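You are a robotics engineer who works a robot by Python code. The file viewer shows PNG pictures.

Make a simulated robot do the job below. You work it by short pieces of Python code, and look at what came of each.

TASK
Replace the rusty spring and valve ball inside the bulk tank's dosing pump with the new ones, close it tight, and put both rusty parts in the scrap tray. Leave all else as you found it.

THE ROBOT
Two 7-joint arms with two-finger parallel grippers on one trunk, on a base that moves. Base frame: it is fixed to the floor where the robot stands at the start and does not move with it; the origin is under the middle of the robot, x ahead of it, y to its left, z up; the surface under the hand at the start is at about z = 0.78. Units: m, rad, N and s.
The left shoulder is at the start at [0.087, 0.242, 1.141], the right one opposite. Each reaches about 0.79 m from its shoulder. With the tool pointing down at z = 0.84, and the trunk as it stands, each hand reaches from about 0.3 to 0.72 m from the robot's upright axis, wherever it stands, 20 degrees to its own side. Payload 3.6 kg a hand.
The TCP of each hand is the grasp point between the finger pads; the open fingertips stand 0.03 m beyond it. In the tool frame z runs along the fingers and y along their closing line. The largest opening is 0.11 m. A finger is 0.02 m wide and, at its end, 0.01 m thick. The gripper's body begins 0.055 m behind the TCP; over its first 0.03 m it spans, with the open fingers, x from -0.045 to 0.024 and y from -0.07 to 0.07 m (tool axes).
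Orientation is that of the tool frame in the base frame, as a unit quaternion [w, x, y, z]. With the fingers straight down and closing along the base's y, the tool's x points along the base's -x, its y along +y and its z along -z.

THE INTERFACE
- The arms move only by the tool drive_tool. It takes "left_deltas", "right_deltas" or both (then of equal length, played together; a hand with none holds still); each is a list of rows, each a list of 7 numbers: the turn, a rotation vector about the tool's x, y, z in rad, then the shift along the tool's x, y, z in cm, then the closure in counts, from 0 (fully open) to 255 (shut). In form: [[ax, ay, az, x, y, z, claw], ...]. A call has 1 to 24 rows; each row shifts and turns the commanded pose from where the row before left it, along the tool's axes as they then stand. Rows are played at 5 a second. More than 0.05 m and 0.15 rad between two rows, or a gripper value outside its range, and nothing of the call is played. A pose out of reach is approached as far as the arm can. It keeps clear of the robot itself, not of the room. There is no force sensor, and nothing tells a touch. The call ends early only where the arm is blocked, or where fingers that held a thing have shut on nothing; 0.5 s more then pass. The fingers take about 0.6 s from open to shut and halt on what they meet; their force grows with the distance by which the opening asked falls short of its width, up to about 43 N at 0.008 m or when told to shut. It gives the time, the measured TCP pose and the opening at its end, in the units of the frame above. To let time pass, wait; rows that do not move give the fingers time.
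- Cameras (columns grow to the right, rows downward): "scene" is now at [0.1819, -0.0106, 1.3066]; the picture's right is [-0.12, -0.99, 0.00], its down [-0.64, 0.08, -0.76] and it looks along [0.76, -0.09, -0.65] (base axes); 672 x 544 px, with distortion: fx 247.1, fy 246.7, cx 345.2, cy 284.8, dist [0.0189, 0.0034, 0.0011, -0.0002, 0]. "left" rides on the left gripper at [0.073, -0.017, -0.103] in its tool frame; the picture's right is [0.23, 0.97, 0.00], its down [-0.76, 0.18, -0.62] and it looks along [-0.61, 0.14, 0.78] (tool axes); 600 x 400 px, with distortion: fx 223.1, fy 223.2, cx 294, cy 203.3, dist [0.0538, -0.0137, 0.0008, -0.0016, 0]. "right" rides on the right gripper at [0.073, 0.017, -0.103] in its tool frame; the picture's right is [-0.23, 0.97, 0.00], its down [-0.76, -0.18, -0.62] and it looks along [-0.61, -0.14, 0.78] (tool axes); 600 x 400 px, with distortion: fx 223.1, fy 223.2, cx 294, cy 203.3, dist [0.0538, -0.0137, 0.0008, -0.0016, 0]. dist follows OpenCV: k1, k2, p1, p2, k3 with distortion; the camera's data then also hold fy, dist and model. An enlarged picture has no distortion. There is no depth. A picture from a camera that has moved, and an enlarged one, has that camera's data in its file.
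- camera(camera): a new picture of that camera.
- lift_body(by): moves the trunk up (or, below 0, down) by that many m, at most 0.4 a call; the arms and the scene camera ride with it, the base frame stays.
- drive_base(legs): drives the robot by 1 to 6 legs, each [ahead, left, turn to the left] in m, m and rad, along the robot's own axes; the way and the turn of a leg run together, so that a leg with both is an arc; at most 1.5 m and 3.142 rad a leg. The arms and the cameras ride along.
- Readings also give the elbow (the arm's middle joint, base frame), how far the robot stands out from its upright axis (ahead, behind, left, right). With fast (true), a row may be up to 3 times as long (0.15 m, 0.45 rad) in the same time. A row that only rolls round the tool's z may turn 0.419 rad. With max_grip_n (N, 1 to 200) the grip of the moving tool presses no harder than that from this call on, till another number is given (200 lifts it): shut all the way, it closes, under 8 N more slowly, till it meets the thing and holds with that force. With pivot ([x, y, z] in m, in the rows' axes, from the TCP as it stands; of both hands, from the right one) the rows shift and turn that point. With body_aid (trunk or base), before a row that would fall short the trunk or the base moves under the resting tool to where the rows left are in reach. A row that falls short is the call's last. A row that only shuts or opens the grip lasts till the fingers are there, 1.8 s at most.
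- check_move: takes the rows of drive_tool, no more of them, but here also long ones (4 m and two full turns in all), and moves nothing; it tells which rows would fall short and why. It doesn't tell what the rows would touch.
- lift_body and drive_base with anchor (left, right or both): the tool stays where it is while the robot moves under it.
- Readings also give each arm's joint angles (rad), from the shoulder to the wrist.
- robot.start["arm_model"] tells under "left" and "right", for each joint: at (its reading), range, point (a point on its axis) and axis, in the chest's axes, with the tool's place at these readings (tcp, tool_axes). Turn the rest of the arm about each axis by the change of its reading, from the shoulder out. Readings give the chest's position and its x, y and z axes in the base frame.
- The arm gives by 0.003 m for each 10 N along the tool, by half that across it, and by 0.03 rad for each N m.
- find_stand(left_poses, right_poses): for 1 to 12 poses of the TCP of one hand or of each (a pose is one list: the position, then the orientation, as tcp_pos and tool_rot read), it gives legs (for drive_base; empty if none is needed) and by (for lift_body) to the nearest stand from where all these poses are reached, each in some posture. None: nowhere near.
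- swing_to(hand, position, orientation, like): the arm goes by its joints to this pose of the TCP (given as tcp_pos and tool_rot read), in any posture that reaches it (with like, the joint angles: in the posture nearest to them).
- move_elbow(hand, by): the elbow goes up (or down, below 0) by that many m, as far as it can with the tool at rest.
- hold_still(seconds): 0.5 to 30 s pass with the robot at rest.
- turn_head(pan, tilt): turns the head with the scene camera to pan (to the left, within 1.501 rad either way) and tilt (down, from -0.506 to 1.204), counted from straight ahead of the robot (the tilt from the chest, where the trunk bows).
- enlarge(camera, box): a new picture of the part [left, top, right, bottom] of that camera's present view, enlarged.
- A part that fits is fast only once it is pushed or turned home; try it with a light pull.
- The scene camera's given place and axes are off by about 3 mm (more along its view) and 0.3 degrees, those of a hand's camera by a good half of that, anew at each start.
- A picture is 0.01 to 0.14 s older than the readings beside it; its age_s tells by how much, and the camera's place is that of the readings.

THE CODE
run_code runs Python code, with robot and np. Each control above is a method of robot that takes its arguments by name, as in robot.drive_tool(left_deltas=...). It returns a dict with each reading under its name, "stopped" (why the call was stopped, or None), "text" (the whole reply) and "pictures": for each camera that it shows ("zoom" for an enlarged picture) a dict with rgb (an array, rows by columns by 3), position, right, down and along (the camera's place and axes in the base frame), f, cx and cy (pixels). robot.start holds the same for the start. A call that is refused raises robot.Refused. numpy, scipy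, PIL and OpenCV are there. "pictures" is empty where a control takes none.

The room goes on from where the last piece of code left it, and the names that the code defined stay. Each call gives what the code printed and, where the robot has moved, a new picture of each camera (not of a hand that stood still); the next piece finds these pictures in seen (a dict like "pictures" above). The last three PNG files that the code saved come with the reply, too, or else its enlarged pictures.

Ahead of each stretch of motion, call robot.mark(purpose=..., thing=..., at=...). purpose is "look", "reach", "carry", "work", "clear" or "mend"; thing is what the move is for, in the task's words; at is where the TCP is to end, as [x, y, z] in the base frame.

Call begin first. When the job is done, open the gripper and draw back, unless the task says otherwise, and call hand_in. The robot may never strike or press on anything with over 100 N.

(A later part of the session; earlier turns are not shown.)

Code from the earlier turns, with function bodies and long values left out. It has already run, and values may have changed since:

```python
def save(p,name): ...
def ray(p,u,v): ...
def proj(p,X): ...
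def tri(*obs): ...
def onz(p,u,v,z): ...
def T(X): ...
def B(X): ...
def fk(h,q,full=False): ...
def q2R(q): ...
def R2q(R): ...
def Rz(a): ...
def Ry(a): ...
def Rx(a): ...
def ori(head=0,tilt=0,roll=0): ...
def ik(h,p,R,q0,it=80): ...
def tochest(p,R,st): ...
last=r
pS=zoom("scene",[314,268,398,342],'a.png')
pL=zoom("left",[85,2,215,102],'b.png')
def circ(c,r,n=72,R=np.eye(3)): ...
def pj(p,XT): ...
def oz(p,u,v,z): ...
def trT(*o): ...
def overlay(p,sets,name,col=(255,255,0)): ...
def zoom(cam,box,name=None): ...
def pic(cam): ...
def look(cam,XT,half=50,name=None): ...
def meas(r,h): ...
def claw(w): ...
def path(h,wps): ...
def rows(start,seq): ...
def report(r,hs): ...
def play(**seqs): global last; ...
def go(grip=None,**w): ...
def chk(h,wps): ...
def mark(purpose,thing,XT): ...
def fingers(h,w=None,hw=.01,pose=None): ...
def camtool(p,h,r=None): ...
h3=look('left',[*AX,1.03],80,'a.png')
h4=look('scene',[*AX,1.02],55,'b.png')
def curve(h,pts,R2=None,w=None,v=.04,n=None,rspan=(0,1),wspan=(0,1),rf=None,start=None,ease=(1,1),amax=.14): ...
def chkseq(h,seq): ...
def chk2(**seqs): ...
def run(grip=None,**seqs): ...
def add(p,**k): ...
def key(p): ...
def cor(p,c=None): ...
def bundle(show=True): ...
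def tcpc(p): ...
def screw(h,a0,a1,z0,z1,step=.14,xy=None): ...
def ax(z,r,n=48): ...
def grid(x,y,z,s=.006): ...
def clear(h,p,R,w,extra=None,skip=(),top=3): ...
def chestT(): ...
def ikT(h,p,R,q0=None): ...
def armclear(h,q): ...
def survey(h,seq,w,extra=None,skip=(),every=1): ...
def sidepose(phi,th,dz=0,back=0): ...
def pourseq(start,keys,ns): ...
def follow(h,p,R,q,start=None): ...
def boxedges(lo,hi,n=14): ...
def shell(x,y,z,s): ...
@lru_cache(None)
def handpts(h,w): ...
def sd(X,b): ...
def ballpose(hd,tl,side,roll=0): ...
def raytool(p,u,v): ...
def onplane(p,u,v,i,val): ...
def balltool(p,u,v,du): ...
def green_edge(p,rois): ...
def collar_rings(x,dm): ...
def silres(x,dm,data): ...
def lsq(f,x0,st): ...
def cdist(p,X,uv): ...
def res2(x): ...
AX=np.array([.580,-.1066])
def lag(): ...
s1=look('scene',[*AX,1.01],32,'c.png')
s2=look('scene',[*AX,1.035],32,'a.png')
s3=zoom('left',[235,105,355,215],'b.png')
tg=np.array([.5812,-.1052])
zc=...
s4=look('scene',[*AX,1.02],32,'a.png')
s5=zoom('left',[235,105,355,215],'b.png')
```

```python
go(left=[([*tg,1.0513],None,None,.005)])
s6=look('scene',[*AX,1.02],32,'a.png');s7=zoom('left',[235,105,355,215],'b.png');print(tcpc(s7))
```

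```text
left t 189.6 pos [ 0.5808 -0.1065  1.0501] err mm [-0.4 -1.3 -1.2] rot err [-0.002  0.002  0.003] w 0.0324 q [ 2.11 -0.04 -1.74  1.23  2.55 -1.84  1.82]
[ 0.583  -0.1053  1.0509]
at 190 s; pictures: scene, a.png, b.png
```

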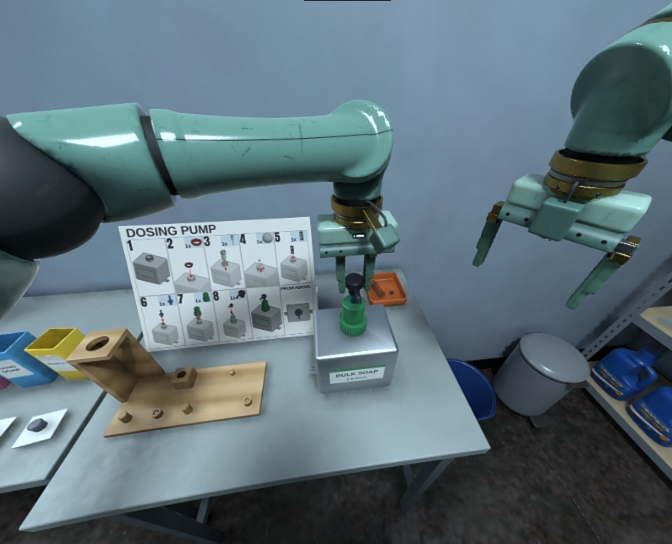

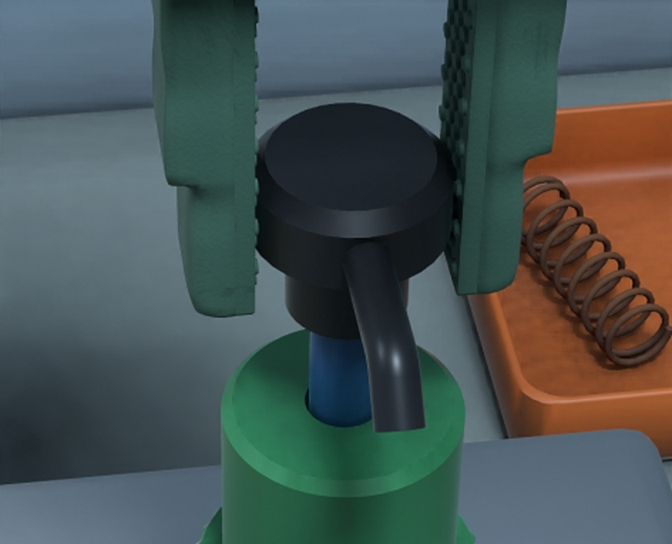

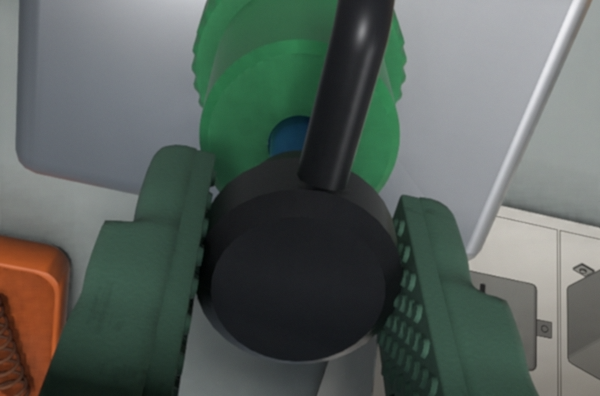

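```python
def rel(ps,ph,hs,hh,cs,ch):
    best=None
    for z in np.arange(1.03,1.06,.0001):
        a=oz(ps,*hs,z)-oz(ps,*cs,.9907);b=oz(ph,*hh,z)-oz(ph,*ch,.9907);e=np.linalg.norm(a-b)
        if best is None or e<best[0]: best=(round(e,4),(a+b)/2)
    return best
print('now',rel(s6,s7,(351,157),(298,294),(343,402),(296,143)))
print('pressed',rel(s4,s5,(352,166),(298,294),(343,398),(297,147)))
print('start',rel(pS,pL,(324,79),(174,297),(319,247),(290,262)))
print('start gripped',rel(h4,h3,(331,212),(322,247),(334,351),(306,90)))
for n,(p,h_,c_) in dict(now=(s6,(351,157),(343,402)),pressed=(s4,(352,166),(343,398)),start=(pS,(324,79),(319,247)),grip=(h4,(331,212),(334,351))).items(): print(n,oz(p,*h_,1.0445)-oz(p,*c_,.9907))
s8=zoom("scene",[314,268,398,342],'a.png');save(pS,'b.png')
```

```text
now (np.float64(0.0018), array([0.0021, 0.0002, 0.0535]))
pressed (np.float64(0.0022), array([0.0018, 0.0002, 0.0513]))
start (np.float64(0.0004), array([-0.0011,  0.0001,  0.0545]))
start gripped (np.float64(0.0021), array([0.0001, 0.0026, 0.0541]))
now [ 0.0013 -0.0006  0.0538]
pressed [-0.0018 -0.0003  0.0538]
start [-0.0002 -0.0002  0.0538]
grip [-0.0002  0.0018  0.0538]
at 190 s; pictures: a.png, b.png
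```

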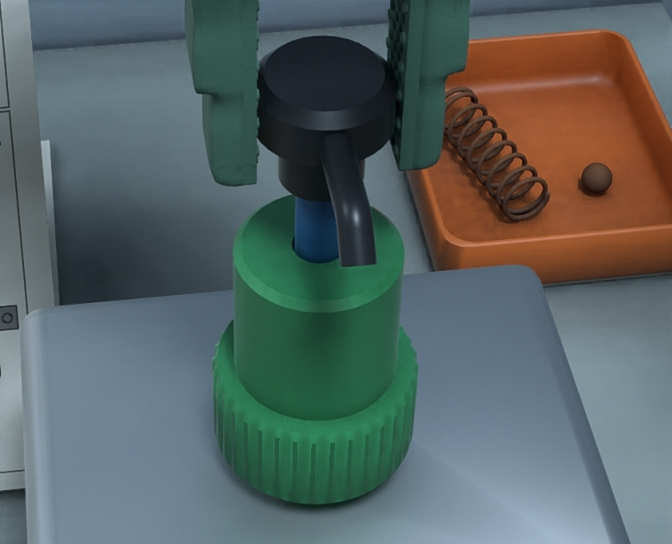

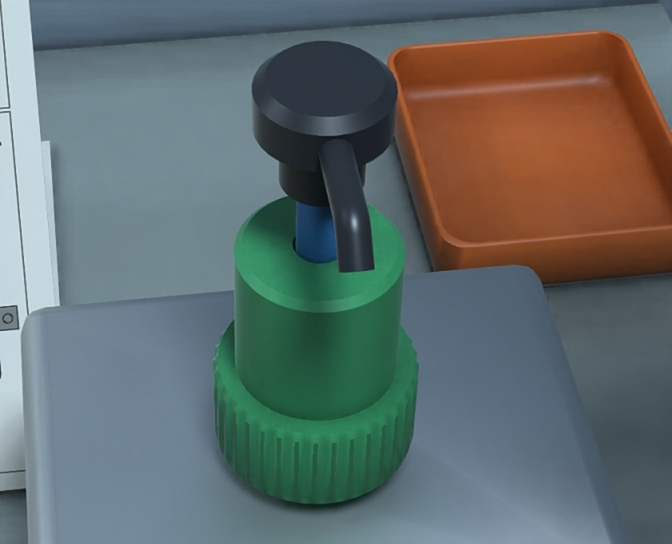

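```python
go(left=[([*tg,1.0533],None,None,.005)])
s9=look('scene',[*AX,1.02],32,'a.png');s10=zoom('left',[235,105,355,215],'b.png');print(tcpc(s10))
```

```text
left t 189.9 pos [ 0.581  -0.1065  1.0502] err mm [-0.2 -1.3 -3.1] rot err [-0.002  0.004  0.003] w 0.0324 q [ 2.11 -0.04 -1.74  1.23  2.55 -1.84  1.82]
[ 0.5832 -0.1053  1.051 ]
at 190 s; pictures: scene, a.png, b.png
```

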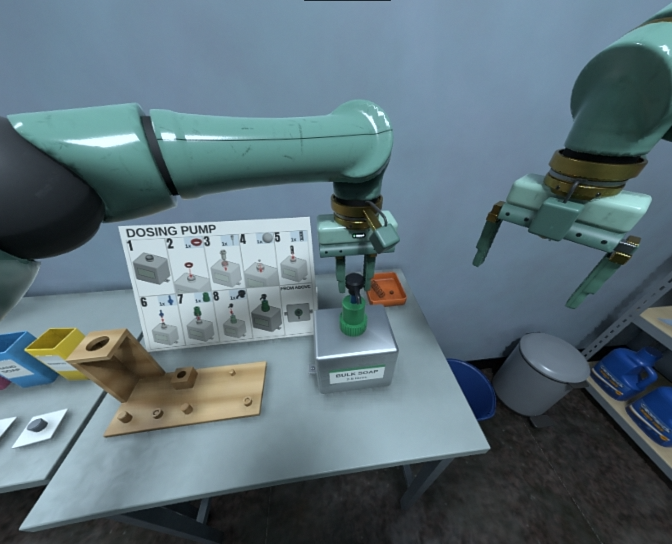

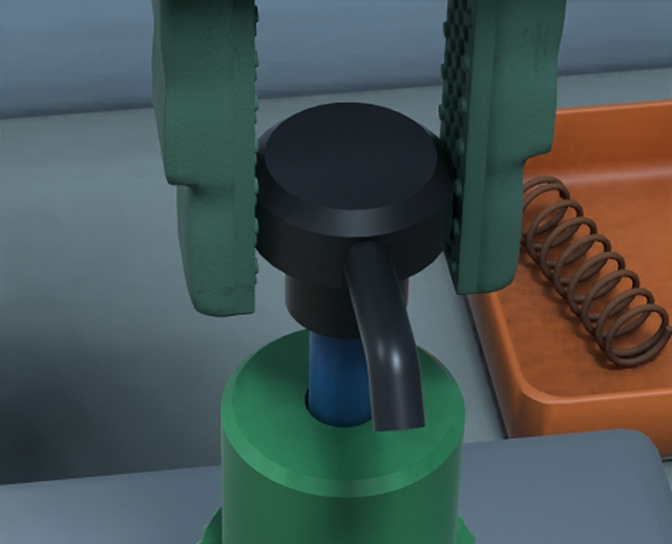

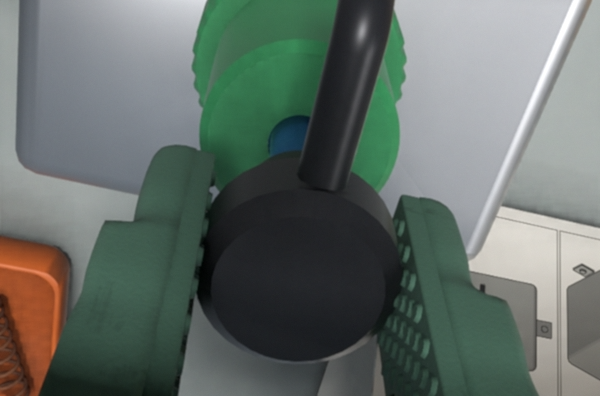

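```python
mark("clear","pump head",[.54,.10,1.16])
go(left=[([tg[0]-.001,tg[1],1.0495],None,None,.005),(None,None,.066)])
run(left=curve('left',[[.58,-.105,1.13],[.54,.10,1.16]],w=.11,v=.04))
f1=zoom("scene",[314,268,398,342],'a.png');f2=zoom("scene",[60,200,480,480],'b.png');f3=look('left',[*AX,1.0],70,'c.png')
```

```text
left t 190.8 pos [ 0.5808 -0.105   1.0489] err mm [ 0.6  0.2 -0.6] rot err [-0.002  0.004  0.003] w 0.0663 q [ 2.11 -0.04 -1.74  1.23  2.55 -1.84  1.82]
9 every row is in reach
left t 192.9 pos [0.5391 0.097  1.159 ] err mm [-0.9 -3.  -1. ] rot err [ 0.    -0.004  0.003] w 0.1089 q [ 2.39  0.57 -1.72  1.71  2.82 -2.09  1.85]
at 193 s; pictures: scene, left, a.png, b.png, c.png
```

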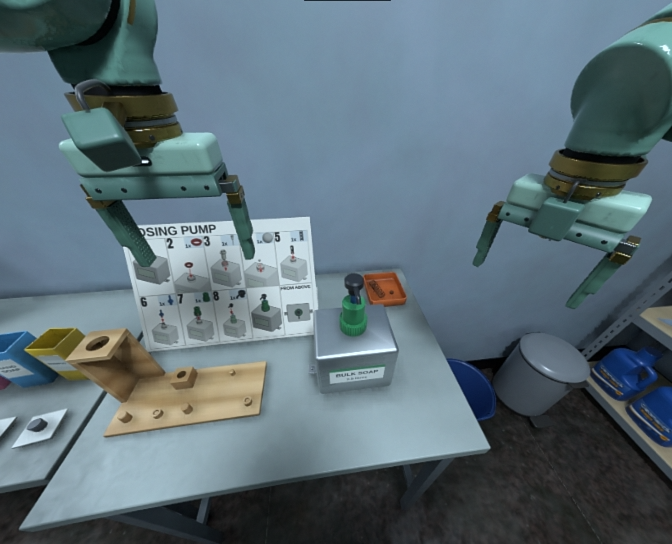

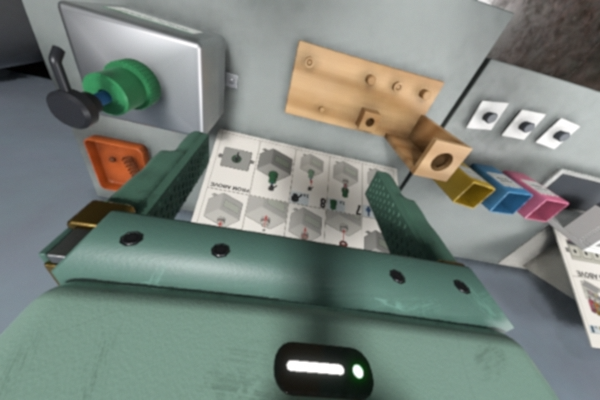

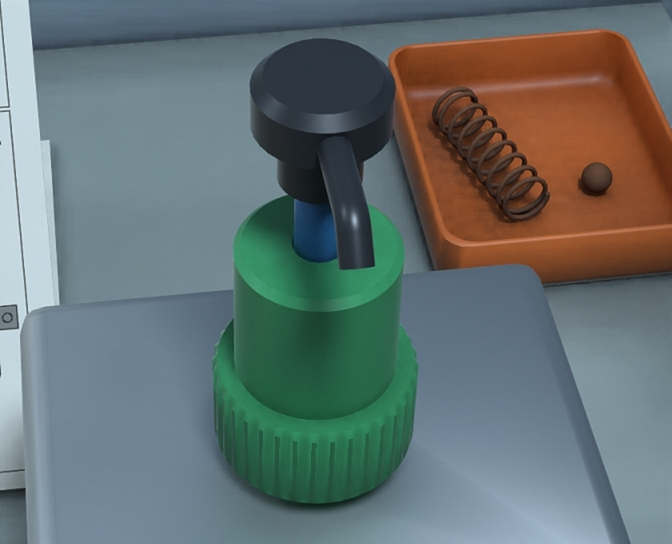

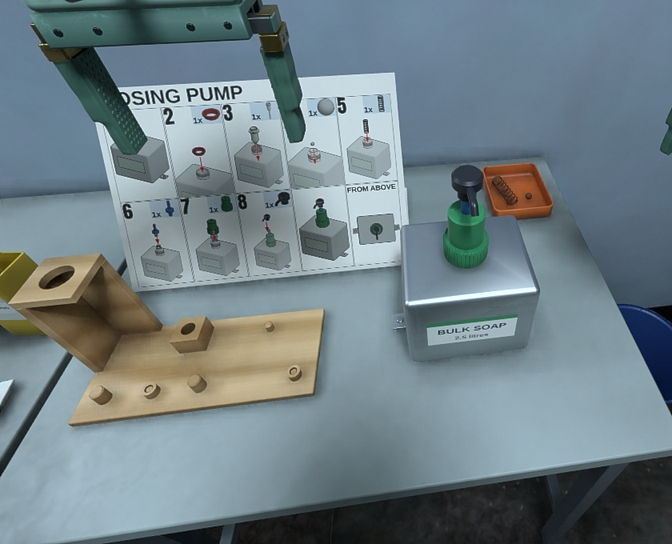

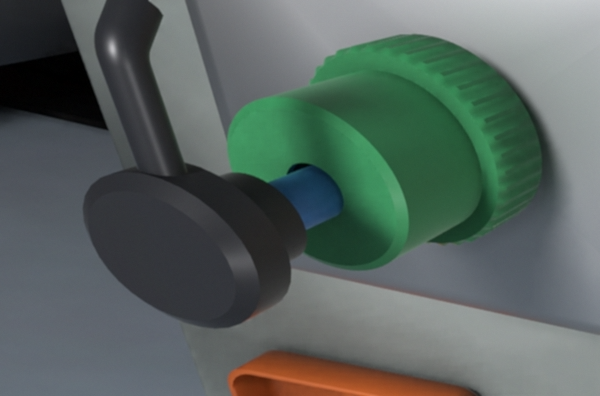

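```python
print('final',rel(f1,f3,(322,76.5),(161,249),(318,247),(315,192)))
print('start',rel(pS,pL,(324,79),(174,297),(319,247),(290,262)))
```

```text
final (np.float64(0.0024), array([-0.0023,  0.0013,  0.0557]))
start (np.float64(0.0004), array([-0.0011,  0.0001,  0.0545]))
at 193 s; pictures: none, as the robot has not moved
```

```python
def ext(p,X): 
    q=pj(p,X);return np.array([q[:,0].min(),q[:,1].min(),q[:,0].max(),q[:,1].max()])
def fitc(obs,r,x0):
    def f(x):
        o=[]
        for p,e in obs:
            e=np.array(e,float);d=ext(p,circ(x,r,180))-e;o+=list(d[~np.isnan(e)])
        return np.array(o)
    return lsq(f,np.array(x0),[.001]*3)
n=np.nan
hs=fitc([(pS,(252,n,397,136)),(pL,(103,214,262,376))],.0166,[.58,-.107,1.04]);cs=fitc([(pS,(234,n,404,312)),(pL,(211,167,375,344))],.0211,[.58,-.107,.988])
hf=fitc([(f1,(250,n,395,133)),(f3,(83,171,261,328))],.0166,[.58,-.107,1.04]);cf=fitc([(f1,(233.5,n,403.5,312)),(f3,(228,95,409,270))],.0211,[.58,-.107,.988])
print('start',hs,cs,hs[0]-cs[0]);print('final',hf,cf,hf[0]-cf[0])
overlay(f3,[circ(hf[0],.0166),circ(cf[0],.0211)],'a.png');overlay(pL,[circ(hs[0],.0166),circ(cs[0],.0211)],'b.png')
```

```text
start (array([ 0.5804, -0.107 ,  1.0405]), np.float64(1.5730310657393625)) (array([ 0.58  , -0.1065,  0.9887]), np.float64(1.2840942443141679)) [ 0.0003 -0.0005  0.0519]
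final (array([ 0.5799, -0.1069,  1.0422]), np.float64(2.235141595943614)) (array([ 0.5788, -0.1067,  0.9904]), np.float64(1.6835200849827172)) [ 0.0012 -0.0002  0.0517]
at 193 s; pictures: a.png, b.png
```

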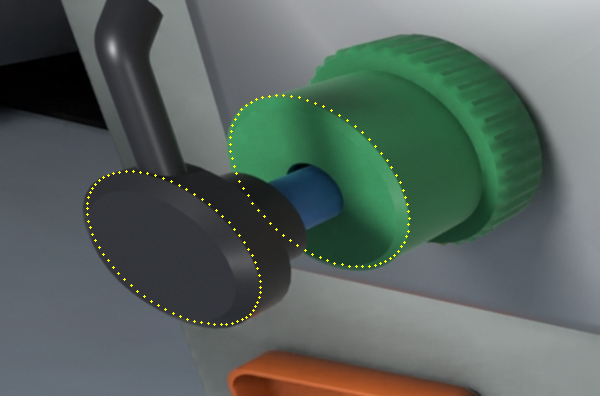

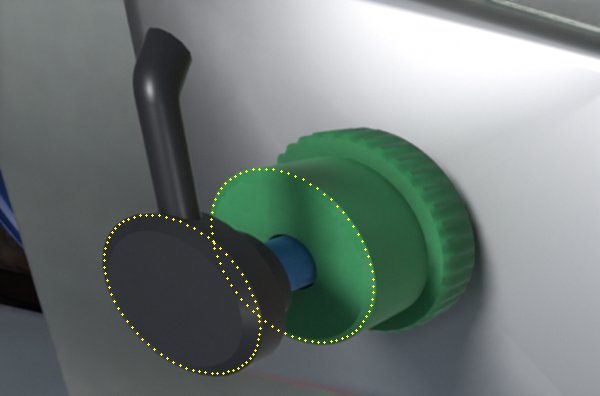

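Request:
hand_in()

```text
Handed in.
```

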